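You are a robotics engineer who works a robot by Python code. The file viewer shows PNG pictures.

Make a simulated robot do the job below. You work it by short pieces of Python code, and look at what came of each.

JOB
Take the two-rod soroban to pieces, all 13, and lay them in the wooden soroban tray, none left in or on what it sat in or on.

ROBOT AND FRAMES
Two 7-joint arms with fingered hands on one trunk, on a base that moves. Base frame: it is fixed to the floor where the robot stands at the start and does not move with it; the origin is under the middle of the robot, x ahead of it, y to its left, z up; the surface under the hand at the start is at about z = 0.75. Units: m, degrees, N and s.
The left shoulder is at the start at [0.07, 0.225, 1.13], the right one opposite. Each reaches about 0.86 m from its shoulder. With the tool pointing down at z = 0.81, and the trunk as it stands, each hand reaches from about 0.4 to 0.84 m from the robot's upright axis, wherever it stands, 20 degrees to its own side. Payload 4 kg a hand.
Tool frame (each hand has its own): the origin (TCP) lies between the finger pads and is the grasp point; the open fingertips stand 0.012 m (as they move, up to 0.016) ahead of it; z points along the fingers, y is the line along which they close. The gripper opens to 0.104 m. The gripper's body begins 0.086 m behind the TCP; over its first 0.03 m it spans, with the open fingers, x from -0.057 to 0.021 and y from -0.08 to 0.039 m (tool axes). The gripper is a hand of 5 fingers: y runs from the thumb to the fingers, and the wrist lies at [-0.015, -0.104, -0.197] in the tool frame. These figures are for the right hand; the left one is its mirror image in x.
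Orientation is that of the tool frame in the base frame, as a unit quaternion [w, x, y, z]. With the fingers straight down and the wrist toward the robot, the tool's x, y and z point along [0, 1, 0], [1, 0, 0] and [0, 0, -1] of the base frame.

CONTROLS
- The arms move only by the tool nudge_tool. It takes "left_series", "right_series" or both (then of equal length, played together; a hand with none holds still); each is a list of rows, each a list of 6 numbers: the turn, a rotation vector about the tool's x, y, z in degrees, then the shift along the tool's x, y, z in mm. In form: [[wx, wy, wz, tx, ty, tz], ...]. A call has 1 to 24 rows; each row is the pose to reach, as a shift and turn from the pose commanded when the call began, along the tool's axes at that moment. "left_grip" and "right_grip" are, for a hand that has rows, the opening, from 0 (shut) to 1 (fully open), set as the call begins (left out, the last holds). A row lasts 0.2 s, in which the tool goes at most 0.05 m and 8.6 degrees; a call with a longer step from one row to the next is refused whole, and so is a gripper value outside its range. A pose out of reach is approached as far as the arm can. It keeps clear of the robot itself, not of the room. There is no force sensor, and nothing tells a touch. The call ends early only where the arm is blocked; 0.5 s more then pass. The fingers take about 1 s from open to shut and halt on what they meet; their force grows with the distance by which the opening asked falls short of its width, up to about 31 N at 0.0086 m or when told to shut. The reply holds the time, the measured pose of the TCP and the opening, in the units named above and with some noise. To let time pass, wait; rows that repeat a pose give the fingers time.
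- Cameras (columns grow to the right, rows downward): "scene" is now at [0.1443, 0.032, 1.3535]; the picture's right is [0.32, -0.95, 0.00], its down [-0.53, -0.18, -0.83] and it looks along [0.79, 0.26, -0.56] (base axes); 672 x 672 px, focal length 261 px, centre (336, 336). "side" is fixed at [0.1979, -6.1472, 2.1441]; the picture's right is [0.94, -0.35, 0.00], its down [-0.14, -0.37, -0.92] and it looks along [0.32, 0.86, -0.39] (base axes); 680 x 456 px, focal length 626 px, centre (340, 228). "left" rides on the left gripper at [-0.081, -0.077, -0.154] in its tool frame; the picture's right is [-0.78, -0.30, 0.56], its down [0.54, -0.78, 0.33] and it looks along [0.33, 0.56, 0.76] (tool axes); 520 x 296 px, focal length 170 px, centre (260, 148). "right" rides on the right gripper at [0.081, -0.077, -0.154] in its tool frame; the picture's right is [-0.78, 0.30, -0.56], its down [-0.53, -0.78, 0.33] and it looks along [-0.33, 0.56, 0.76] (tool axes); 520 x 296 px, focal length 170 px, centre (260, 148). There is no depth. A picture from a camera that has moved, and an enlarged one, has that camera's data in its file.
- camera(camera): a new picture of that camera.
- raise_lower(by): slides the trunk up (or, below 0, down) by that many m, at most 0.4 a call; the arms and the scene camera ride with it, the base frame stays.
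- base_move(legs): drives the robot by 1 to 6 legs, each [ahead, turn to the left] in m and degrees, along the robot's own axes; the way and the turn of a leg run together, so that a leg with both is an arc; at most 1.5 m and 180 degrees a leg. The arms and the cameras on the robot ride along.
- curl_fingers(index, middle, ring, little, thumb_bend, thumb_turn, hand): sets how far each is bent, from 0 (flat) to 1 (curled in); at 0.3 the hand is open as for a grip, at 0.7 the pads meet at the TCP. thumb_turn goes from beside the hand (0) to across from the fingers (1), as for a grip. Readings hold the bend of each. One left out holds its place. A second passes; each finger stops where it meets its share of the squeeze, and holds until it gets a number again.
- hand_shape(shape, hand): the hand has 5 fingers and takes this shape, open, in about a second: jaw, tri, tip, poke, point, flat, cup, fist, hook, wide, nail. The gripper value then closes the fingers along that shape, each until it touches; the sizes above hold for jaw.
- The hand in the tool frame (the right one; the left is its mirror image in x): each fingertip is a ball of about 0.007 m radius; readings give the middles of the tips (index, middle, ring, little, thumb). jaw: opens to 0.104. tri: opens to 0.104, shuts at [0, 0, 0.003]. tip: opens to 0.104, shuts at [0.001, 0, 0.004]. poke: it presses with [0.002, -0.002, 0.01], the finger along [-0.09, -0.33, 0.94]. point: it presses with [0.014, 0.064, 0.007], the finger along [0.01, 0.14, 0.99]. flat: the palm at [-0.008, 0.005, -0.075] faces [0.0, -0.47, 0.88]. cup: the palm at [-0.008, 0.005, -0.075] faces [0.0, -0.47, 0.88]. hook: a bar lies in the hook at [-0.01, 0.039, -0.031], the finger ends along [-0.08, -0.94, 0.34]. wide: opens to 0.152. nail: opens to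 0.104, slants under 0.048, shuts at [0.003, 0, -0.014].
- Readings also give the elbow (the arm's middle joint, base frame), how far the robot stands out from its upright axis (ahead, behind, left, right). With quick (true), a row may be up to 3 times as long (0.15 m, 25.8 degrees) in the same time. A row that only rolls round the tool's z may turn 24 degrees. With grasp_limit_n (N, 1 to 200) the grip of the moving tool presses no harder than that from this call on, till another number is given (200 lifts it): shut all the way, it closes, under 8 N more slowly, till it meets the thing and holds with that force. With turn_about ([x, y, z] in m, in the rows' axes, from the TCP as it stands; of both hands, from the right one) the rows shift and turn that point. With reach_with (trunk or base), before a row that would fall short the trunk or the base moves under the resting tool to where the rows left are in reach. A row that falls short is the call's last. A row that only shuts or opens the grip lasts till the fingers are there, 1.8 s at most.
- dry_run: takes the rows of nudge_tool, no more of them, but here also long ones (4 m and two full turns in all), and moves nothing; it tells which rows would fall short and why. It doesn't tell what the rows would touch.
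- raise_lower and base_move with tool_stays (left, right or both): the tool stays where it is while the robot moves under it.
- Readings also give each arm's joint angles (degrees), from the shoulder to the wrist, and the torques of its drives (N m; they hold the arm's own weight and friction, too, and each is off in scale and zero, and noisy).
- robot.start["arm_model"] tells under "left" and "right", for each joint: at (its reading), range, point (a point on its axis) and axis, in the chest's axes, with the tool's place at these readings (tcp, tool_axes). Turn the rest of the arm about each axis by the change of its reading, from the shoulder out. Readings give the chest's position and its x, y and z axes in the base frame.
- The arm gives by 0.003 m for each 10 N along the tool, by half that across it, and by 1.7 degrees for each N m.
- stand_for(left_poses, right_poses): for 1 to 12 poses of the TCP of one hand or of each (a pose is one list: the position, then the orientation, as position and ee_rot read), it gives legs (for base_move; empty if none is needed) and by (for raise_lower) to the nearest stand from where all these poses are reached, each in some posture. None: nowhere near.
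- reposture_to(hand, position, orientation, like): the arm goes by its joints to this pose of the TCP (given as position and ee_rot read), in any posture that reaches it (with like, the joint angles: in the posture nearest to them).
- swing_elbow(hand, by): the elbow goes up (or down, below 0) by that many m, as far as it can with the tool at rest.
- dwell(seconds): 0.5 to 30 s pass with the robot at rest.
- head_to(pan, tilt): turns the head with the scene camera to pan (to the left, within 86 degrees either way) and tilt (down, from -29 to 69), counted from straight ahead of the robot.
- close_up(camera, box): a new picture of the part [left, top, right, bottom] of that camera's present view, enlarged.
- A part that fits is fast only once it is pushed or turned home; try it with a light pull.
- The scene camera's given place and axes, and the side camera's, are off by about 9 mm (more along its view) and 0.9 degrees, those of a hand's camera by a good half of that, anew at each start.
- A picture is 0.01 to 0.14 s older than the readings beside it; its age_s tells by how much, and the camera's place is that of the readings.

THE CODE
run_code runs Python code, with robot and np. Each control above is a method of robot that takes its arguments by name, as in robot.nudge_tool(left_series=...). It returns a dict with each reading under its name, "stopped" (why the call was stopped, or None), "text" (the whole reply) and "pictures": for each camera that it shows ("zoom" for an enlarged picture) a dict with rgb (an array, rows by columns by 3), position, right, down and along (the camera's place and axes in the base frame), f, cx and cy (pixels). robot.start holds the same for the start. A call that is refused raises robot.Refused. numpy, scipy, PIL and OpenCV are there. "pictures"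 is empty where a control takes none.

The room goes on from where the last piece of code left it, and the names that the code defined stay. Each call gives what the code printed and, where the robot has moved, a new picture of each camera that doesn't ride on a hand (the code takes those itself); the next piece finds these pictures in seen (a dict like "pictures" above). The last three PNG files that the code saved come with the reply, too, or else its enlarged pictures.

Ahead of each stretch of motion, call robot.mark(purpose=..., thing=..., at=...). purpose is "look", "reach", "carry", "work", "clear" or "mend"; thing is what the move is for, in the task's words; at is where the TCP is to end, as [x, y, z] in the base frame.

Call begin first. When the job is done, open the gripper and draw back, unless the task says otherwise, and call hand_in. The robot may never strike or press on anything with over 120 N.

Request:
begin()

```text
The code runs in /workdir/runs/start0.
clock: 0.0
left_position: [0.3465, 0.5199, 1.1547]
left_ee_rot: [0.0, 0.707, 0.707, 0.0]
left_opening: 0.1038
left_shape: jaw
left_bend: [0.3, 0.3, 0.3, 0.3, 0.3, 0.97]
left_fingertips: [[-0.0064, 0.0585, 0.0032], [0.0106, 0.0591, 0.0042], [0.0282, 0.0598, 0.0008], [0.0429, 0.057, -0.0194], [0.0, -0.0591, 0.0022]]
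left_joint angles: [-4.5, 80.0, 61.5, 105.9, 87.9, -110.8, 7.6]
left_joint torques: [4.98, 13.6, 2.95, 1.01, 0.14, 0.59, 0.42]
left_elbow: [0.0763, 0.5548, 1.0895]
right_position: [0.5082, 0.0353, 1.155]
right_ee_rot: [0.001, 0.707, 0.707, 0.001]
right_opening: 0.1034
right_shape: jaw
right_bend: [0.3, 0.3, 0.3, 0.3, 0.3, 0.97]
right_fingertips: [[0.0062, 0.0578, 0.0029], [-0.0114, 0.0588, 0.0034], [-0.028, 0.0585, 0.0004], [-0.0435, 0.0572, -0.0191], [-0.0005, -0.0587, 0.0025]]
right_joint angles: [106.8, 10.2, -69.3, 93.0, -109.9, 107.0, -103.8]
right_joint torques: [15.3, -0.29, 5.64, -1.18, -0.77, 0.04, -0.34]
right_elbow: [0.3807, -0.2631, 1.2295]
trunk travel left (down, up): [-0.625, 0.315]
robot x, y, heading: [-0.0051, -0.0003, -0.1]
stands out: [0.584, 0.27, 0.61, 0.331]
chest position: [0.0004, 0.0008, 1.1303]
chest axes: [[1.0, 0.0, -0.0002], [0.0, 1.0, -0.0002], [0.0002, 0.0002, 1.0]]
head pan, tilt: [18.6, 33.8]
at 0 s; pictures: scene, side
```

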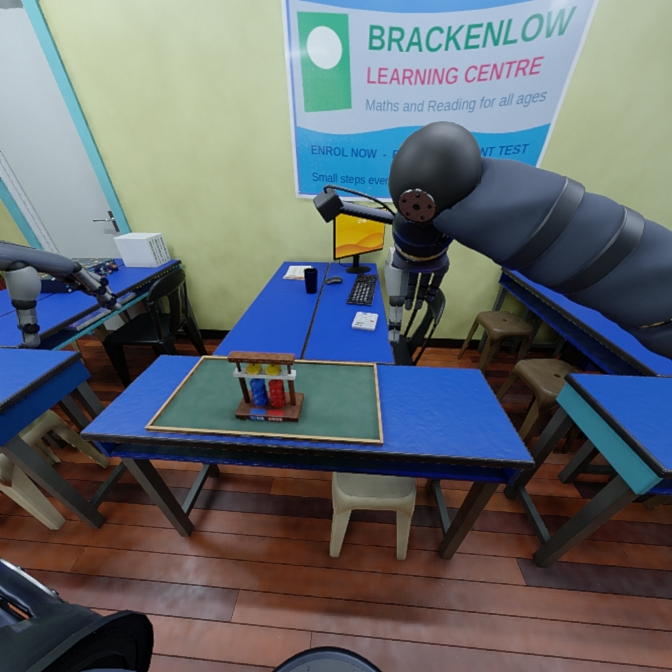

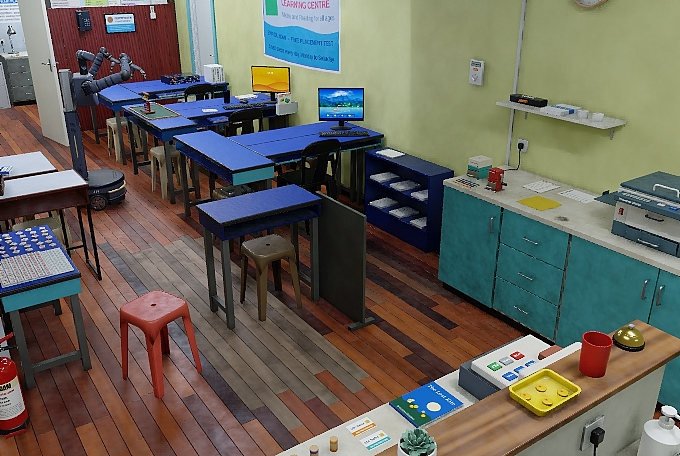

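```python
r=robot.close_up(camera="scene", box=[210,330,330,450])
print(r['text'])
print({k:v for k,v in r['pictures']['zoom'].items() if k!='rgb'}, r['pictures']['zoom']['rgb'].shape)
r2=robot.close_up(camera="scene", box=[130,270,410,550])
r3=robot.close_up(camera="side", box=[100,60,200,140])
print(robot.start.keys())
print(robot.start['arm_model'])
print({k:v for k,v in robot.start['pictures']['scene'].items() if k!='rgb'})
```

```text
5.60 times; it has an f, cx and cy of its own
{'position': array([0.1443, 0.032 , 1.3535]), 'right': array([ 3.184e-01, -9.479e-01,  2.000e-04]), 'down': array([-0.5278, -0.1774, -0.8306]), 'along': array([ 0.7874,  0.2644, -0.5568]), 'f': 1460.9, 'cx': 705.6, 'cy': 33.6, 'age_s': 0.041} (672, 672, 3)
dict_keys(['stopped', 'text', 'clock', 'left_position', 'left_ee_rot', 'left_opening', 'left_shape', 'left_bend', 'left_fingertips', 'left_joint angles', 'left_joint torques', 'left_elbow', 'right_position', 'right_ee_rot', 'right_opening', 'right_shape', 'right_bend', 'right_fingertips', 'right_joint angles', 'right_joint torques', 'right_elbow', 'trunk travel left (down, up)', 'robot x, y, heading', 'stands out', 'chest position', 'chest axes', 'head pan, tilt', 'pictures', 'arm_model'])
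{'left': {'at': [-4.48, 79.99, 61.52, 105.91, 87.94, -110.81, 7.55], 'range': [[-66.0, 170.0], [-23.0, 147.0], [-147.0, 147.0], [2.0, 144.0], [-164.0, 164.0], [-115.0, 115.0], [-172.0, 172.0]], 'point': [[0.0698, 0.1547, 0.0001], [0.0698, 0.2247, 0.0001], [0.0685, 0.3222, -0.017], [0.0762, 0.5528, -0.0405], [0.1311, 0.5603, 0.0442], [0.242, 0.5344, 0.2216], [0.2751, 0.5344, 0.1777]], 'axis': [[0.0, -1.0, -0.0002], [0.997, 0.0, -0.078], [0.0136, -0.9848, 0.1731], [0.8396, -0.0828, -0.5368], [-0.5259, 0.1232, -0.8416], [-0.1056, -0.9913, -0.0791], [-0.602, 0.0004, 0.7985]], 'slides': [False, False, False, False, False, False, False], 'tcp': [0.3464, 0.5193, 0.0244], 'tool_axes': [[0.0006, 1.0, 0.0], [1.0, -0.0006, 0.0002], [0.0002, 0.0, -1.0]]}, 'right': {'at': [106.78, 10.21, -69.32, 93.03, -109.87, 106.96, -103.82], 'range': [[-66.0, 170.0], [-23.0, 147.0], [-147.0, 147.0], [2.0, 144.0], [-164.0, 164.0], [-115.0, 115.0], [-172.0, 172.0]], 'point': [[0.0698, -0.1553, 0.0], [0.0698, -0.2253, 0.0], [0.1631, -0.2428, 0.0282], [0.3819, -0.2654, 0.1015], [0.4015, -0.1758, 0.1444], [0.4029, 0.02, 0.2225], [0.436, 0.02, 0.1786]], 'axis': [[0.0, -1.0, -0.0002], [0.2888, 0.0002, -0.9574], [0.9422, -0.1774, 0.2842], [-0.3301, -0.3478, 0.8775], [0.0069, 0.9287, 0.3707], [-0.7755, 0.239, -0.5844], [0.6018, 0.0002, -0.7986]], 'slides': [False, False, False, False, False, False, False], 'tcp': [0.5074, 0.035, 0.0253], 'tool_axes': [[0.0, 1.0, 0.0003], [1.0, 0.0, 0.0], [0.0, 0.0003, -1.0]]}}
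{'position': array([0.1443, 0.032 , 1.3535]), 'right': array([ 3.184e-01, -9.479e-01,  2.000e-04]), 'down': array([-0.5278, -0.1774, -0.8306]), 'along': array([ 0.7874,  0.2644, -0.5568]), 'f': 260.9, 'cx': 336.0, 'cy': 336.0, 'age_s': 0.041}
at 0 s; pictures: 002_zoom.png, 003_zoom.png, 004_zoom.png
```

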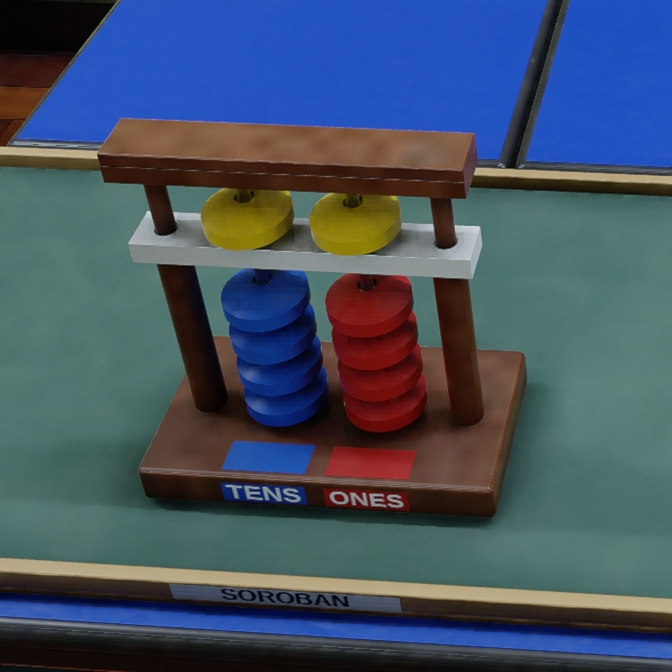

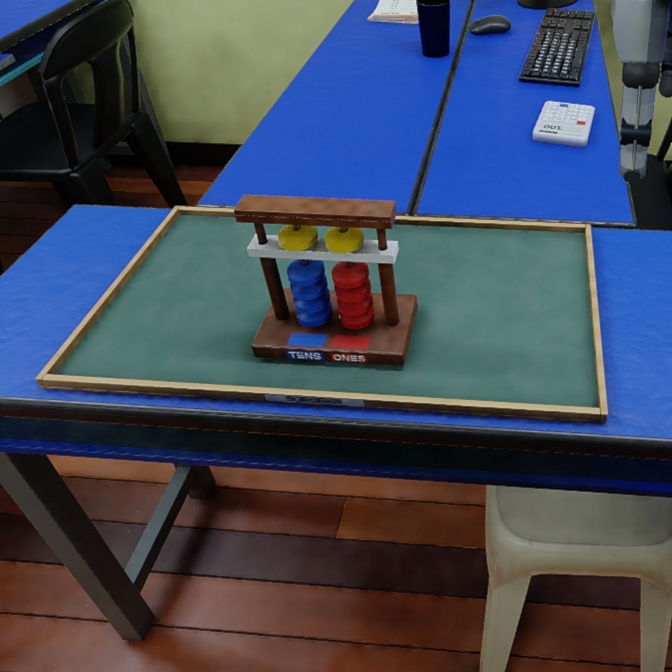

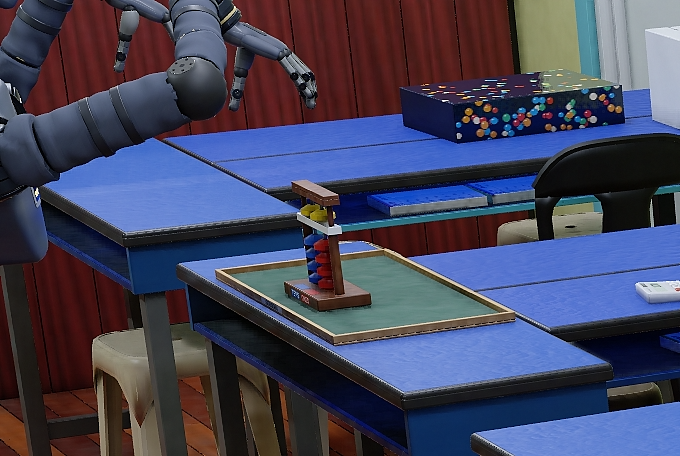

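```python
import numpy as np
from PIL import Image
from scipy.spatial.transform import Rotation as Rot
np.set_printoptions(precision=4, suppress=True)
def ray(p,u,v):
    d=np.array(p['along'])+np.array(p['right'])*(u-p['cx'])/p['f']+np.array(p['down'])*(v-p['cy'])/p['f']
    return np.array(p['position']),d/np.linalg.norm(d)
def onz(p,u,v,z):
    o,d=ray(p,u,v); return o+d*(z-o[2])/d[2]
def proj(p,X):
    q=np.array(X)-np.array(p['position'])
    return np.array([p['cx']+p['f']*(q@p['right'])/(q@p['along']), p['cy']+p['f']*(q@p['down'])/(q@p['along'])])
Z1=r['pictures']['zoom'];Z2=r2['pictures']['zoom'];Z3=r3['pictures']['zoom']
for n,(u,v) in dict(FL=(38,380),FR=(607,414),BR=(591,224),BL=(177,206)).items(): print('tray',n,onz(Z2,u,v,0.765))
for n,(u,v) in dict(FLb=(146,497),FRb=(494,517)).items(): print('base',n,onz(Z1,u,v,0.755))
for z in (0.77,0.775,0.78):
  for n,(u,v) in dict(FL=(139,467),FR=(497,489),BR=(526,352),post1=(210,402),post2=(467,415)).items(): print('basetop',z,n,onz(Z1,u,v,z))
for z in (0.9,0.92,0.94):
  for n,(u,v) in dict(FL=(98,152),FR=(467,170),BR=(476,133),BL=(122,118)).items(): print('cap',z,n,onz(Z1,u,v,z))
r4=robot.close_up(camera="side", box=[132,82,172,122])
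r5=robot.close_up(camera="scene", box=[225,340,305,420])
```

```text
tray FL [0.3991 0.6493 0.765 ]
tray FR [0.5576 0.0461 0.765 ]
tray BR [0.8584 0.123  0.765 ]
tray BL [0.7004 0.7262 0.765 ]
base FLb [0.5076 0.4487 0.755 ]
base FRb [0.5521 0.2788 0.755 ]
basetop 0.77 FL [0.5128 0.4529 0.77  ]
basetop 0.77 FR [0.5573 0.2784 0.77  ]
basetop 0.77 BR [0.6451 0.3027 0.77  ]
basetop 0.77 post1 [0.5603 0.4441 0.77  ]
basetop 0.77 post2 [0.595  0.3132 0.77  ]
basetop 0.775 FL [0.5097 0.4493 0.775 ]
basetop 0.775 FR [0.5538 0.2763 0.775 ]
basetop 0.775 BR [0.6408 0.3003 0.775 ]
basetop 0.775 post1 [0.5567 0.4406 0.775 ]
basetop 0.775 post2 [0.5911 0.3108 0.775 ]
basetop 0.78 FL [0.5065 0.4457 0.78  ]
basetop 0.78 FR [0.5502 0.2742 0.78  ]
basetop 0.78 BR [0.6365 0.298  0.78  ]
basetop 0.78 post1 [0.5531 0.437  0.78  ]
basetop 0.78 post2 [0.5873 0.3084 0.78  ]
cap 0.9 FL [0.5891 0.5001 0.9   ]
cap 0.9 FR [0.6348 0.3198 0.9   ]
cap 0.9 BR [0.6629 0.3287 0.9   ]
cap 0.9 BL [0.6164 0.5065 0.9   ]
cap 0.92 FL [0.5695 0.4794 0.92  ]
cap 0.92 FR [0.6132 0.3071 0.92  ]
cap 0.92 BR [0.6401 0.3156 0.92  ]
cap 0.92 BL [0.5956 0.4855 0.92  ]
cap 0.94 FL [0.5498 0.4588 0.94  ]
cap 0.94 FR [0.5915 0.2945 0.94  ]
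cap 0.94 BR [0.6172 0.3025 0.94  ]
cap 0.94 BL [0.5748 0.4646 0.94  ]
at 0 s; pictures: 005_zoom.png, 006_zoom.png
```

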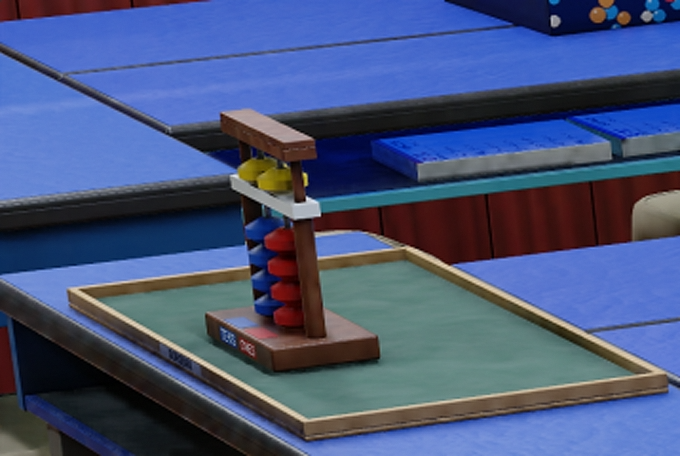

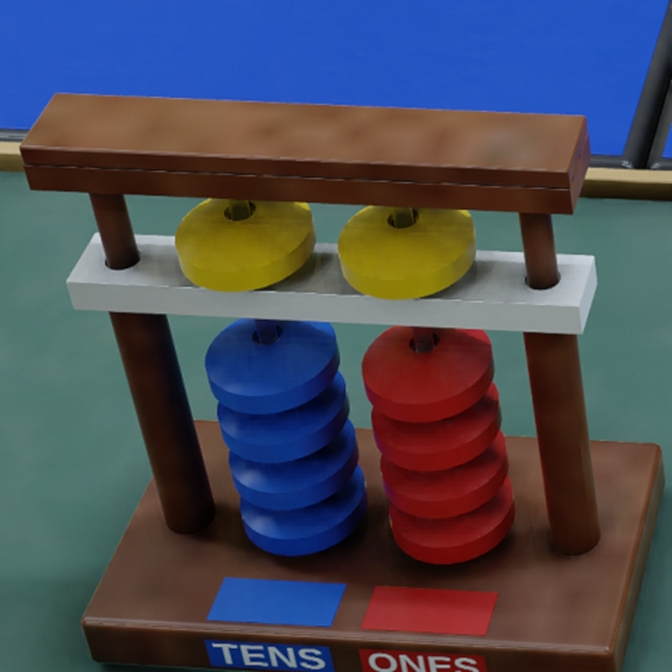

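```python
from scipy.optimize import least_squares
Z5=r5['pictures']['zoom']
a=np.radians(14.4); V=np.array([np.cos(a),np.sin(a),0]); U=np.array([-np.sin(a),np.cos(a),0]); ZZ=np.array([0,0,1.])
C=np.array([0.578,0.377,0])
def onv(p,u,v,vv,C=C,V=V,U=U):
    o,d=ray(p,u,v); t=(vv-(o-C)@V)/(d@V); X=o+t*d; return np.array([(X-C)@U,(X-C)@V,X[2]])
for n,(u,v,vv) in dict(post1base=(190,520,0),post2base=(575,541,0),post1beam=(122,261,0),post2beam=(542,282,0),
   yh1=(239,211,0),yh2=(403,217,0),bh=(267,336,0),rh=(425,344,0),
   beamFLt=(67,280,-.013),beamFLb=(74,309,-.013),beamFRt=(587,305,-.013),beamFRb=(583,334,-.013),beamBL=(96,233,.013),beamBR=(596,257,.013),
   capFLt=(21,147,-.013),capFLb=(29,189,-.013),capFRt=(573,172,-.013),capFRb=(572,213,-.013),capBL=(55,93,.013),capBR=(587,116,.013),
   redL=(362,372,0),redR=(495,368,0),yL=(338,252,0),yR=(476,250,0),
   red4t=(426,405,-.022),red4b=(427,421,-.022),red3b=(435,473,-.022),red2b=(443,520,-.022),red1b=(450,564,-.022),red1t=(449,551,-.022),yb=(400,300,-.022),yt=(400,282,-.022),
   postL=(536,400,0),postR=(586,400,0),postuL=(523,235,0),postuR=(554,235,0),rodL=(414,333,0),rodR=(434,333,0)).items(): print(n,onv(Z5,u,v,vv))
S=robot.start['pictures']['scene']
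for n,(u,v) in dict(stoolFL=(335,557),stoolFR=(402,559),legL=(187,534),legR=(446,558),stool2=(57,528),desk2leg=(97,526),desk3=(541,568)).items():
    X=onz(S,u,v,0);print(n,X,(X-C)@U,(X-C)@V)
for n,(u,v) in dict(deskFL=(82,433),deskFR=(534,462),deskBR=(480,368),deskBL=(160,355),d2=(80,352)).items():
    X=onz(S,u,v,0.75);print(n,X,(X-C)@U,(X-C)@V)
h1=robot.close_up(camera="scene", box=[300,170,500,370])
hr=robot.camera(camera="right"); hl=robot.camera(camera="left")
Image.fromarray(np.vstack([hr['pictures']['right']['rgb'],hl['pictures']['left']['rgb']])).resize((1040,1184),Image.LANCZOS).save('hands.png')
Image.fromarray(h1['pictures']['zoom']['rgb']).save('h1.png')
h2=robot.close_up(camera="side", box=[95,40,155,90])
Image.fromarray(h2['pictures']['zoom']['rgb']).save('h2.png')
```

```text
post1base [0.0694 0.     0.769 ]
post2base [-0.0662 -0.      0.7695]
post1beam [ 0.0685 -0.      0.8882]
post2beam [-0.0667 -0.      0.8882]
yh1 [ 0.0264 -0.      0.9115]
yh2 [-0.0256 -0.      0.9123]
bh [0.0266 0.     0.8588]
rh [-0.0255 -0.      0.8589]
beamFLt [ 0.0805 -0.013   0.8911]
beamFLb [ 0.081  -0.013   0.8789]
beamFRt [-0.0839 -0.013   0.8916]
beamFRb [-0.0816 -0.013   0.8794]
beamBL [0.0823 0.013  0.8878]
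beamBR [-0.0812  0.013   0.8881]
capFLt [ 0.0827 -0.013   0.9439]
capFLb [ 0.0841 -0.013   0.9276]
capFRt [-0.0844 -0.013   0.9442]
capFRb [-0.0827 -0.013   0.9284]
capBL [0.0829 0.013  0.9444]
capBR [-0.0833  0.013   0.9449]
redL [-0.0027  0.      0.8449]
redR [-0.0474  0.      0.8498]
yL [-0.0027  0.      0.8966]
yR [-0.047  -0.      0.9002]
red4t [-0.0311 -0.022   0.854 ]
red4b [-0.0305 -0.022   0.8469]
red3b [-0.03   -0.022   0.8234]
red2b [-0.0299 -0.022   0.8014]
red1b [-0.0296 -0.022   0.78  ]
red1t [-0.03   -0.022   0.7864]
yb [-0.0288 -0.022   0.8982]
yt [-0.0298 -0.022   0.9056]
postL [-0.0595 -0.      0.8363]
postR [-0.0761 -0.      0.8375]
postuL [-0.0626  0.      0.9073]
postuR [-0.0724 -0.      0.9079]
rodL [-0.0225 -0.      0.8635]
rodR [-0.0291 -0.      0.8639]
stoolFL [0.5085 0.1585 0.    ] -0.19437391842210883 -0.12171069570650338
stoolFR [ 0.5897 -0.1037  0.    ] -0.46852793372073903 -0.10823586400404217
legL [0.378  0.7971 0.    ] 0.45661765111902175 -0.08923497205594288
legR [ 0.6505 -0.2746  0.    ] -0.6491544624340799 -0.09181542358606808
stool2 [0.2121 1.3615 0.    ] 1.0445292603068028 -0.10960944957470534
desk2leg [0.274  1.2011 0.    ] 0.8737684477026135 -0.0894902520132991
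desk3 [ 0.7381 -0.6349  0.    ] -1.0198869125284507 -0.09656341599328257
deskFL [0.3403 0.8136 0.75  ] 0.48197190857432176 -0.12165986247213156
deskFR [ 0.6321 -0.3087  0.75  ] -0.6775720141702261 -0.11812944677021955
deskBR [ 0.9676 -0.2251  0.75  ] -0.6800512810343007 0.2276112538107013
deskBL [0.6664 0.9028 0.75  ] 0.4873208052238297 0.2164192913483847
d2 [0.5837 1.207  0.75  ] 0.802496696447001 0.21191440548498974
at 0 s; pictures: hands.png, h1.png, h2.png
```

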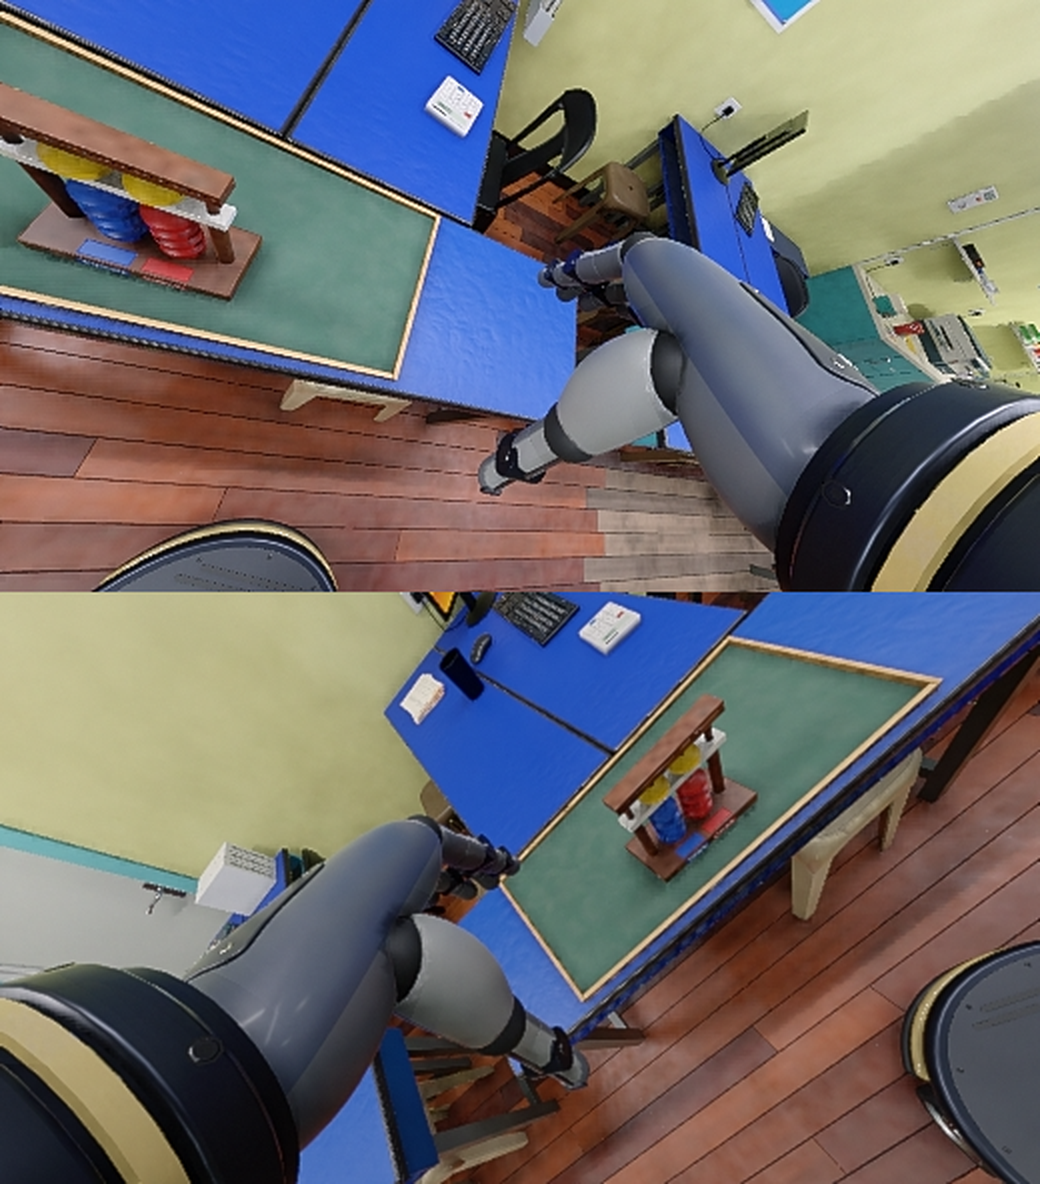

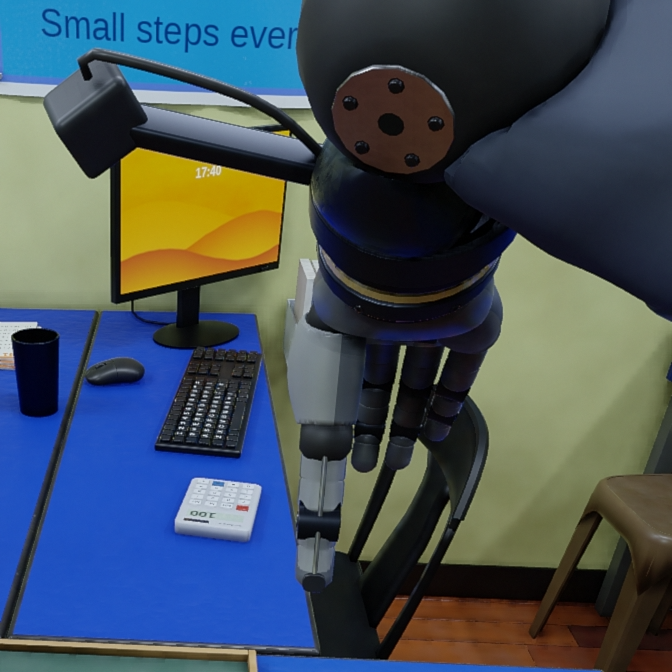

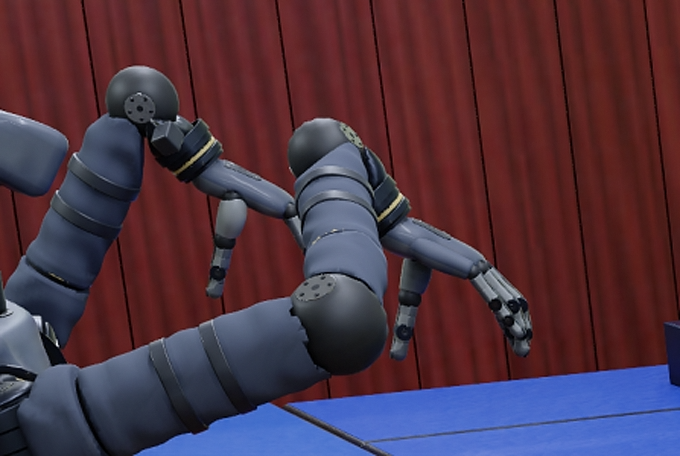

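```python
R0=robot.close_up(camera="right", box=[0,30,150,160])['pictures']['zoom']
L0=robot.close_up(camera="left", box=[280,40,400,160])['pictures']['zoom']
H2=robot.close_up(camera="side", box=[124,52,152,80])['pictures']['zoom']
for p in (R0,L0,H2): print(p['rgb'].shape,{k:v for k,v in p.items() if k!='rgb'})
```

```text
(296, 520, 3) {'position': array([0.4312, 0.1174, 1.3113]), 'right': array([ 0.2957, -0.7759,  0.5572]), 'down': array([-0.7765, -0.535 , -0.3329]), 'along': array([ 0.5565, -0.3343, -0.7607]), 'f': 387.4, 'cx': 592.0, 'cy': 268.7, 'age_s': 0.034}
(296, 520, 3) {'position': array([0.2696, 0.4375, 1.3084]), 'right': array([-0.2977, -0.7763, -0.5556]), 'down': array([-0.7771,  0.5351, -0.3313]), 'along': array([ 0.5545,  0.3332, -0.7625]), 'f': 419.7, 'cx': 62.7, 'cy': 266.4, 'age_s': 0.036}
(456, 680, 3) {'position': array([ 0.1979, -6.1472,  2.1441]), 'right': array([ 0.937 , -0.3493,  0.    ]), 'down': array([-0.1366, -0.3664, -0.9204]), 'along': array([ 0.3215,  0.8624, -0.3911]), 'f': 10022.8, 'cx': 3572.0, 'cy': 2820.0, 'age_s': 0.043}
at 0 s; pictures: 011_zoom.png, 012_zoom.png, 013_zoom.png
```

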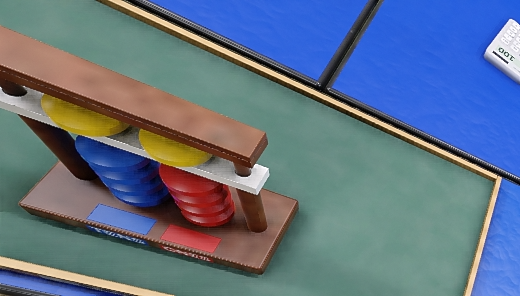

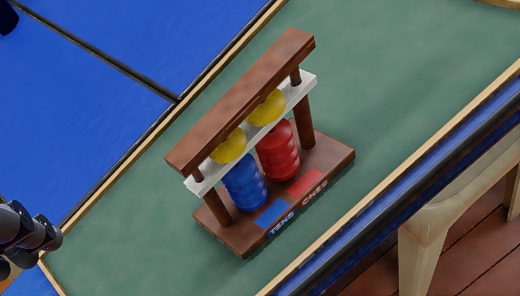

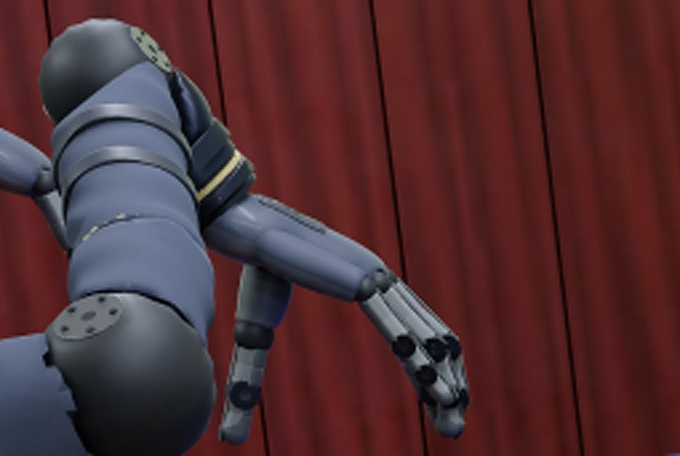

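```python
def tri(obs):
    A=np.zeros((3,3));b=np.zeros(3);rs=[]
    for p,u,v in obs:
        o,d=ray(p,u,v);M=np.eye(3)-np.outer(d,d);A+=M;b+=M@o;rs.append((o,M))
    X=np.linalg.solve(A,b);return X,[round(float(np.linalg.norm(M@(X-o)))*1000,1) for o,M in rs]
F=dict(capFR=[(Z5,573,172),(R0,252,156),(L0,313,36)],capBR=[(Z5,587,116),(R0,266,132),(L0,292,28)],capFL=[(Z5,21,147),(L0,181,171)],
 baseFR=[(Z1,497,489),(R0,262,269),(L0,355,150)],baseFL=[(Z1,139,467),(R0,19,203),(L0,242,253)],baseBR=[(Z1,526,352),(R0,298,201)])
for n,o in F.items():
    print(n,tri(o), tri(o[1:]) if len(o)==3 else '')
AM=robot.start['arm_model']
def fk(side,q,full=False):
    m=AM[side];R=np.eye(3);t=np.zeros(3);pts=[];axs=[]
    for i in range(7):
        ax=np.array(m['axis'][i]);ax=ax/np.linalg.norm(ax);pt=np.array(m['point'][i])
        pts.append(R@pt+t);axs.append(R@ax)
        Ri=Rot.from_rotvec(ax*np.radians(q[i]-m['at'][i])).as_matrix()
        t=R@(pt-Ri@pt)+t;R=R@Ri
    P=R@np.array(m['tcp'])+t;T=R@np.array(m['tool_axes']).T
    return (P,T,np.array(pts),np.array(axs)) if full else (P,T)
def ik(side,P,T,q0,w=0.002):
    rg=np.array(AM[side]['range']);mid=rg.mean(1);hw=(rg[:,1]-rg[:,0])/2
    def f(q):
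        p,t=fk(side,q);return np.r_[(p-P)*10,Rot.from_matrix(t@T.T).as_rotvec()*2,w*((q-mid)/hw)**3*5]
    s=least_squares(f,np.clip(q0,rg[:,0]+1,rg[:,1]-1),bounds=(rg[:,0],rg[:,1]),max_nfev=60)
    return s.x,np.linalg.norm(s.fun[:6])
def toolR(side,th,yaw=0,V=V,U=U):
    # closing axis y along V (thumb toward robot), hand leaning th deg outward to its own side
    y=V; s=1 if side=='right' else -1
    z=-ZZ*np.cos(np.radians(th))+s*U*np.sin(np.radians(th))
    T=np.column_stack([np.cross(y,z),y,z])
    return Rot.from_rotvec(ZZ*np.radians(yaw)).as_matrix()@T
import time
t0=time.time()
ex=np.array([1.,0,0]);ey=np.array([0,1.,0])
for D in (0.48,0.55,0.62):
  for chest in (1.13,):
    q=np.array([20,30,-10,80,0,30,0.])
    for th,uu,vv,z in [(0,0,0,0.94),(30,-.026,0,.9),(60,-.026,0,.96),(60,-.026,0,.783),(30,-.2,0,.77),(30,-.2,.15,.77)]:
        P=np.array([D+vv,uu,z-chest]);q,e=ik('right',P,toolR('right',th,0,ex,ey),q)
        print(D,chest,th,uu,vv,z,np.round(q),round(e,4),fk('right',q,True)[2][3]+[0,0,chest])
print(time.time()-t0)
```

```text
capFR (array([0.5831, 0.2771, 0.9551]), [11.3, 10.4, 4.3]) (array([0.5903, 0.2719, 0.9506]), [4.4, 4.4])
capBR (array([0.6057, 0.2832, 0.9575]), [11.6, 11.0, 4.6]) (array([0.6136, 0.278 , 0.9527]), [5.0, 5.0])
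capFL (array([0.53  , 0.4351, 0.9636]), [3.3, 3.3]) 
baseFR (array([0.5529, 0.2633, 0.7829]), [10.7, 10.5, 4.4]) (array([0.5601, 0.2579, 0.7709]), [4.4, 4.4])
baseFL (array([0.5099, 0.4334, 0.7846]), [10.8, 8.8, 4.2]) (array([0.5155, 0.4306, 0.7781]), [3.5, 3.5])
baseBR (array([0.6596, 0.2993, 0.7553]), [10.2, 10.2]) 
0.48 1.13 0 0 0 0.94 [  27.  -23.  -27.  117.  -28. -115.   13.] 0.0353 [ 0.2236 -0.0878  0.8716]
0.48 1.13 30 -0.026 0 0.9 [ 27.  17. -30. 126.  26. -91.  58.] 0.0006 [ 0.2283 -0.3132  0.8535]
0.48 1.13 60 -0.026 0 0.96 [ 26.  37. -31. 128.  48. -55.  76.] 0.0001 [ 0.2037 -0.414   0.8938]
0.48 1.13 60 -0.026 0 0.783 [ 13.  37. -41. 109.  46. -27.  60.] 0.0 [ 0.144  -0.4115  0.8671]
0.48 1.13 30 -0.2 0 0.77 [ 13.  58. -34. 116.  47. -43.  53.] 0.0 [ 0.1274 -0.4977  0.9517]
0.48 1.13 30 -0.2 0.15 0.77 [ 35.  38. -37.  84.  59. -49.  31.] 0.0001 [ 0.2351 -0.4213  0.9212]
0.55 1.13 0 0 0 0.94 [  72.   17.  -68.  103.   39. -100.   71.] 0.0001 [ 0.3782 -0.3018  1.0386]
0.55 1.13 30 -0.026 0 0.9 [ 62.  38. -68. 112.  44. -63.  82.] 0.0 [ 0.3131 -0.4132  1.0082]
0.55 1.13 60 -0.026 0 0.96 [ 45.  42. -49. 113.  55. -42.  79.] 0.0001 [ 0.2583 -0.4369  0.9597]
0.55 1.13 60 -0.026 0 0.783 [ 26.  35. -48.  96.  58. -24.  53.] 0.0 [ 0.2058 -0.4013  0.8853]
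0.55 1.13 30 -0.2 0 0.77 [ 27.  52. -42. 102.  54. -44.  46.] 0.0 [ 0.1817 -0.4753  0.9448]
0.55 1.13 30 -0.2 0.15 0.77 [ 48.  31. -43.  63.  66. -47.  20.] 0.0 [ 0.2936 -0.384   0.9455]
0.62 1.13 0 0 0 0.94 [ 73.  13. -66.  87.  38. -92.  61.] 0.0004 [ 0.3843 -0.281   1.0446]
0.62 1.13 30 -0.026 0 0.9 [ 65.  32. -67.  96.  49. -59.  71.] 0.0 [ 0.3345 -0.385   1.0127]
0.62 1.13 60 -0.026 0 0.96 [ 52.  37. -52.  97.  65. -39.  67.] 0.0 [ 0.2945 -0.4102  0.973 ]
0.62 1.13 60 -0.026 0 0.783 [ 34.  27. -46.  80.  75. -27.  35.] 0.0 [ 0.2492 -0.363   0.8888]
0.62 1.13 30 -0.2 0 0.77 [ 35.  42. -40.  86.  59. -47.  34.] 0.0 [ 0.2302 -0.4345  0.9304]
0.62 1.13 30 -0.2 0.15 0.77 [ 62.  16. -38.  25.  74. -46.  -5.] 0.0001 [ 0.3607 -0.3024  0.9931]
5.617822647094727
at 0 s; pictures: none, as the robot has not moved
```

```python
def rv(ax,a):
    K=np.array([[0,-ax[2],ax[1]],[ax[2],0,-ax[0]],[-ax[1],ax[0],0]]);return np.eye(3)+np.sin(a)*K+(1-np.cos(a))*K@K
AMn={s:dict(ax=np.array(AM[s]['axis'])/np.linalg.norm(AM[s]['axis'],axis=1)[:,None],pt=np.array(AM[s]['point']),at=np.array(AM[s]['at']),tcp=np.array(AM[s]['tcp']),T=np.array(AM[s]['tool_axes']).T,rg=np.array(AM[s]['range'])) for s in AM}
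def fk(side,q,full=False):
    m=AMn[side];R=np.eye(3);t=np.zeros(3);pts=[];axs=[]
    for i in range(7):
        ax=m['ax'][i];pt=m['pt'][i];pts.append(R@pt+t);axs.append(R@ax)
        Ri=rv(ax,np.radians(q[i]-m['at'][i]));t=R@(pt-Ri@pt)+t;R=R@Ri
    return (R@m['tcp']+t,R@m['T'],np.array(pts),np.array(axs)) if full else (R@m['tcp']+t,R@m['T'])
def ik(side,P,T,q0,n=60):
    rg=AMn[side]['rg'];mid=rg.mean(1);hw=(rg[:,1]-rg[:,0])/2;q=np.array(q0,float)
    for it in range(n):
        p,t,pts,axs=fk(side,q,True)
        e=np.r_[P-p,0.2*Rot.from_matrix(T@t.T).as_rotvec()]
        J=np.vstack([np.cross(axs,p-pts).T,0.2*axs.T]);Jp=J.T@np.linalg.inv(J@J.T+1e-5*np.eye(6))
        dq=Jp@e+(np.eye(7)-Jp@J)@(-0.3*((q-mid)/hw)**5)
        dq*=min(1,0.25/np.abs(dq).max());q=np.clip(q+np.degrees(dq),rg[:,0],rg[:,1])
    return q,np.linalg.norm(e)
C=np.array([0.578,0.362,0])
def W(u,v,z): return C+U*u+V*v+ZZ*z
for stand in [(0.125,0.03,30),(0.12,0.06,25),(0.08,0.13,20),(0.036,0.22,14.4)]:
    Rb=rv(ZZ,np.radians(stand[2]));ob=np.array([stand[0],stand[1],1.13]);print('stand',stand)
    for side in ('right','left'):
        s=-1 if side=='right' else 1;q=np.array(AM[side]['at'])
        for th,uu,vv,z in [(0,0,0,1.0),(0,0,0,0.88),(0,.21,.15,0.77),(60,.026,0,.96),(56,.026,0,.783),(30,.18,-.05,.77),(30,.26,-.05,.77),(30,.26,.09,.77)]:
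            q,e=ik(side,Rb.T@(W(s*uu,vv,z)-ob),Rb.T@toolR(side,th),q)
            print('  ',side,th,uu,vv,z,np.round(q),round(e,4))
```

```text
stand (0.125, 0.03, 30)
   right 0 0 0 1.0 [ 113.    2. -106.   87. -103.   83.  -79.] 0.0
   right 0 0 0 0.88 [  99.    1. -110.   88. -117.   80.  -72.] 0.0
   right 0 0.21 0.15 0.77 [  81.   33. -105.   84. -136.   61.  -94.] 0.0
   right 60 0.026 0 0.96 [  47.   30.  -56.  118. -161.   59.  -68.] 0.0
   right 56 0.026 0 0.783 [   9.    6.  -28.  102. -164.   44. -115.] 0.0145
   right 30 0.18 -0.05 0.77 [  25.   46.  -58.  125. -164.   65.  -84.] 0.0276
   right 30 0.26 -0.05 0.77 [  -4.   44.  -23.  129. -161.   59. -109.] 0.0
   right 30 0.26 0.09 0.77 [  36.   54.  -55.  103. -145.   44. -102.] 0.0
   left 0 0 0 1.0 [-56. 147.  59. 107.  80. -51.  68.] 0.0347
   left 0 0 0 0.88 [-66. 147.  51. 108.  58. -44.  86.] 0.0643
   left 0 0.21 0.15 0.77 [-66. 147.  41.  60. 114. -17.  14.] 0.2562
   left 60 0.026 0 0.96 [-66. 125.  67. 103. 158. -18.  -4.] 0.1662
   left 56 0.026 0 0.783 [-66. 115.  74. 119. 118.  -0.  10.] 0.4267
   left 30 0.18 -0.05 0.77 [-66. 120.  47.  95. 148. -13. -24.] 0.1914
   left 30 0.26 -0.05 0.77 [-66. 118.  47.  82. 164. -26. -43.] 0.2059
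   left 30 0.26 0.09 0.77 [-66. 133.  58.  62. 162. -32. -36.] 0.3315
stand (0.12, 0.06, 25)
   right 0 0 0 1.0 [ 113.    1. -105.   89. -103.   81.  -81.] 0.0
   right 0 0 0 0.88 [  99.    0. -109.   89. -118.   79.  -73.] 0.0
   right 0 0.21 0.15 0.77 [  81.   30. -106.   82. -135.   59.  -97.] 0.0
   right 60 0.026 0 0.96 [  45.   28.  -54.  118. -157.   57.  -75.] 0.0
   right 56 0.026 0 0.783 [  12.    9.  -33.  101. -163.   43. -115.] 0.0
   right 30 0.18 -0.05 0.77 [  22.   43.  -53.  124. -164.   62.  -93.] 0.0106
   right 30 0.26 -0.05 0.77 [   1.   48.  -27.  127. -156.   56. -111.] 0.0
   right 30 0.26 0.09 0.77 [  43.   53.  -63.  100. -140.   41. -105.] 0.0
   left 0 0 0 1.0 [-54. 147.  58. 111.  78. -54.  75.] 0.016
   left 0 0 0 0.88 [-66. 147.  50. 112.  56. -48.  92.] 0.0435
   left 0 0.21 0.15 0.77 [-66. 147.  36.  65. 103. -15.  29.] 0.2009
   left 60 0.026 0 0.96 [-66. 119.  64. 109. 152. -12.   2.] 0.1424
   left 56 0.026 0 0.783 [-66. 146.  24.  95.  86.  34.  74.] 0.1541
   left 30 0.18 -0.05 0.77 [-66. 133.  15.  97.  71.  18.  69.] 0.0281
   left 30 0.26 -0.05 0.77 [-66. 131.  10.  84.  49.  28.  90.] 0.0349
   left 30 0.26 0.09 0.77 [-66. 146.  18.  57.  41.  36. 113.] 0.197
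stand (0.08, 0.13, 20)
   right 0 0 0 1.0 [ 113.    9. -104.   95. -106.   79.  -86.] 0.0
   right 0 0 0 0.88 [  99.    7. -109.   95. -121.   76.  -78.] 0.0
   right 0 0.21 0.15 0.77 [  80.   31. -104.   76. -131.   52. -108.] 0.0
   right 60 0.026 0 0.96 [  43.   33.  -49.  116. -144.   51.  -87.] 0.0
   right 56 0.026 0 0.783 [  18.   21.  -38.  100. -149.   38. -115.] 0.0
   right 30 0.18 -0.05 0.77 [  20.   48.  -45.  120. -154.   54. -106.] 0.0
   right 30 0.26 -0.05 0.77 [  11.   60.  -35.  119. -142.   43. -114.] 0.0
   right 30 0.26 0.09 0.77 [  60.   55.  -82.   90. -122.   28. -118.] 0.0
   left 0 0 0 1.0 [-56. 147.  61. 109.  77. -59.  83.] 0.0599
   left 0 0 0 0.88 [-66. 147.  53. 110.  58. -54.  99.] 0.0919
   left 0 0.21 0.15 0.77 [-66. 147.  34.  70.  83. -17.  57.] 0.1845
   left 60 0.026 0 0.96 [-60. 139.  32. 109.  93.  17.  80.] 0.0
   left 56 0.026 0 0.783 [-66. 147.  27.  99. 106.  33.  58.] 0.1653
   left 30 0.18 -0.05 0.77 [-66. 136.  15. 105. 113.  17.  32.] 0.0213
   left 30 0.26 -0.05 0.77 [-66. 129.  11.  96.  69.  19.  71.] 0.005
   left 30 0.26 0.09 0.77 [-66. 145.  19.  67.  48.  26. 108.] 0.1553
stand (0.036, 0.22, 14.4)
   right 0 0 0 1.0 [ 110.   18. -102.   99. -109.   76.  -95.] 0.0
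   right 0 0 0 0.88 [  97.   17. -107.  100. -125.   72.  -87.] 0.0
   right 0 0.21 0.15 0.77 [  80.   31. -104.   65. -121.   42. -126.] 0.0
   right 60 0.026 0 0.96 [  55.   46.  -61.  111. -125.   35.  -95.] 0.0
   right 56 0.026 0 0.783 [  35.   37.  -58.   95. -130.   23. -114.] 0.0
   right 30 0.18 -0.05 0.77 [  36.   59.  -60.  111. -136.   37. -114.] 0.0
   right 30 0.26 -0.05 0.77 [  49.   71.  -77.  107. -119.   23. -125.] 0.0
   right 30 0.26 0.09 0.77 [  59.   51.  -76.   74.  -91.   30. -156.] 0.0
   left 0 0 0 1.0 [-59. 147.  64. 103.  77. -65.  91.] 0.1266
   left 0 0 0 0.88 [-66. 147.  56. 106.  60. -60. 105.] 0.1623
   left 0 0.21 0.15 0.77 [-66. 147.  36.  74.  68. -24.  77.] 0.1895
   left 60 0.026 0 0.96 [-66. 131.  63. 115.  10. -15. 154.] 0.1356
   left 56 0.026 0 0.783 [-66. 137.  54. 113. -30. -29. 172.] 0.3086
   left 30 0.18 -0.05 0.77 [-66. 128.  34. 114.  -5. -21. 146.] 0.1186
   left 30 0.26 -0.05 0.77 [-66. 116.  34. 108.   2.  -8. 130.] 0.1052
   left 30 0.26 0.09 0.77 [-66. 144.  22.  77.  65.  15.  93.] 0.1289
at 0 s; pictures: none, as the robot has not moved
```

```python
S0=dict(Z1=Z1,Z2=Z2,Z5=Z5,R0=R0,L0=L0)
robot.mark(purpose="reach", thing="two-rod soroban", at=[0.54,0.36,1.155])
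st=robot.base_move(legs=[[0.01,78],[0.18,0],[0.025,-63.5]])
print(st['text'])
```

```text
clock: 8.3
left_position: [0.2174, 0.8063, 1.1539]
left_ee_rot: [0.001, 0.586, 0.81, -0.001]
left_opening: 0.1038
left_shape: jaw
left_bend: [0.3, 0.3, 0.3, 0.3, 0.3, 0.97]
left_fingertips: [[-0.0064, 0.0585, 0.0032], [0.0106, 0.0591, 0.0042], [0.0282, 0.0598, 0.0008], [0.0429, 0.057, -0.0194], [0.0, -0.0591, 0.0022]]
left_joint angles: [-4.3, 80.0, 61.4, 105.9, 88.0, -110.9, 7.6]
left_joint torques: [5.11, 14.07, 2.85, 1.14, 0.17, 0.68, 0.26]
left_elbow: [-0.0467, 0.7534, 1.0893]
right_position: [0.5227, 0.3971, 1.1547]
right_ee_rot: [0.0, 0.585, 0.811, 0.0]
right_opening: 0.1036
right_shape: jaw
right_bend: [0.3, 0.3, 0.3, 0.3, 0.3, 0.97]
right_fingertips: [[0.0062, 0.0578, 0.0029], [-0.0114, 0.0588, 0.0034], [-0.028, 0.0585, 0.0004], [-0.0435, 0.0572, -0.0191], [-0.0005, -0.0587, 0.0025]]
right_joint angles: [106.8, 10.2, -69.4, 93.0, -109.8, 106.9, -103.8]
right_joint torques: [15.55, -0.59, 5.53, -0.88, -0.86, 0.02, -0.28]
right_elbow: [0.4986, 0.0728, 1.2344]
trunk travel left (down, up): [-0.625, 0.315]
robot x, y, heading: [0.052, 0.1999, 18.5]
stands out: [0.584, 0.27, 0.611, 0.331]
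chest position: [0.0512, 0.2035, 1.1308]
chest axes: [[0.949, 0.3153, 0.0], [-0.3153, 0.949, -0.0003], [-0.0001, 0.0003, 1.0]]
head pan, tilt: [18.6, 33.8]
at 8 s; pictures: scene, side
```

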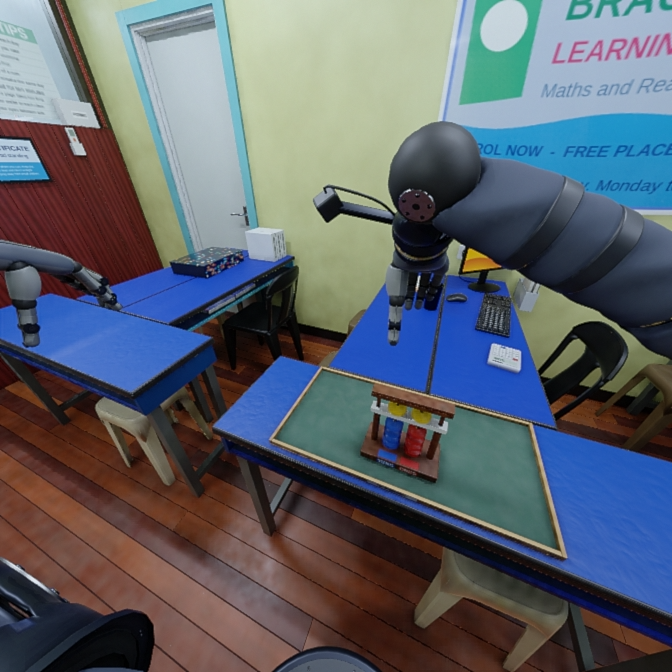

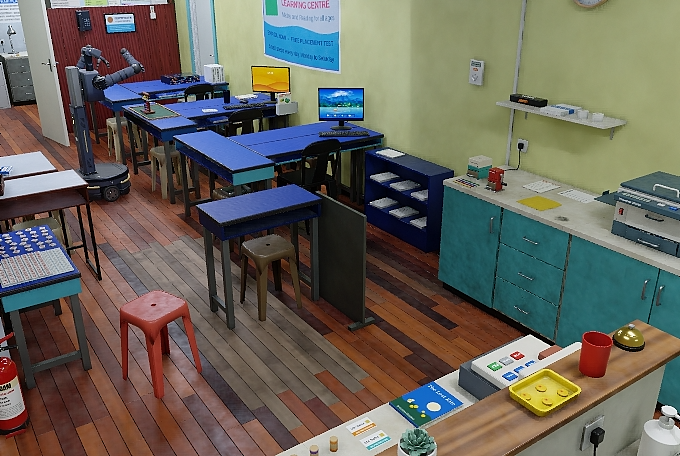

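```python
def zoom(cam,box):
    p=robot.close_up(camera=cam, box=[int(b) for b in box])['pictures']['zoom'];p['cam']=cam;return p
def shot(cam):
    p=robot.camera(camera=cam)['pictures'][cam];p['cam']=cam;return p
for k,c in dict(Z1='scene',Z2='scene',Z5='scene',R0='right',L0='left').items(): S0[k]['cam']=c
A1=zoom('scene',[350,375,462,487])
R1=shot('right');L1=shot('left')
for p in (R1,L1): print([proj(p,W(u,v,z)) for u,v,z in [(.09,-.045,.75),(-.09,-.045,.75),(.085,0,.95),(-.085,0,.95)]])
Image.fromarray(A1['rgb']).resize((1344,1344),Image.BICUBIC).save('a.png')
Image.fromarray(np.vstack([R1['rgb'],L1['rgb']])).resize((1040,1184),Image.LANCZOS).save('hands.png')
```

```text
[array([170.1679, 198.794 ]), array([221.8231, 227.094 ]), array([200.7672, 170.9859]), array([260.9708, 209.4286])]
[array([460.5169,  73.2403]), array([561.4645,  20.5968]), array([479.9595, -16.1531]), array([ 629.0455, -114.0681])]
at 8 s; pictures: a.png, hands.png
```

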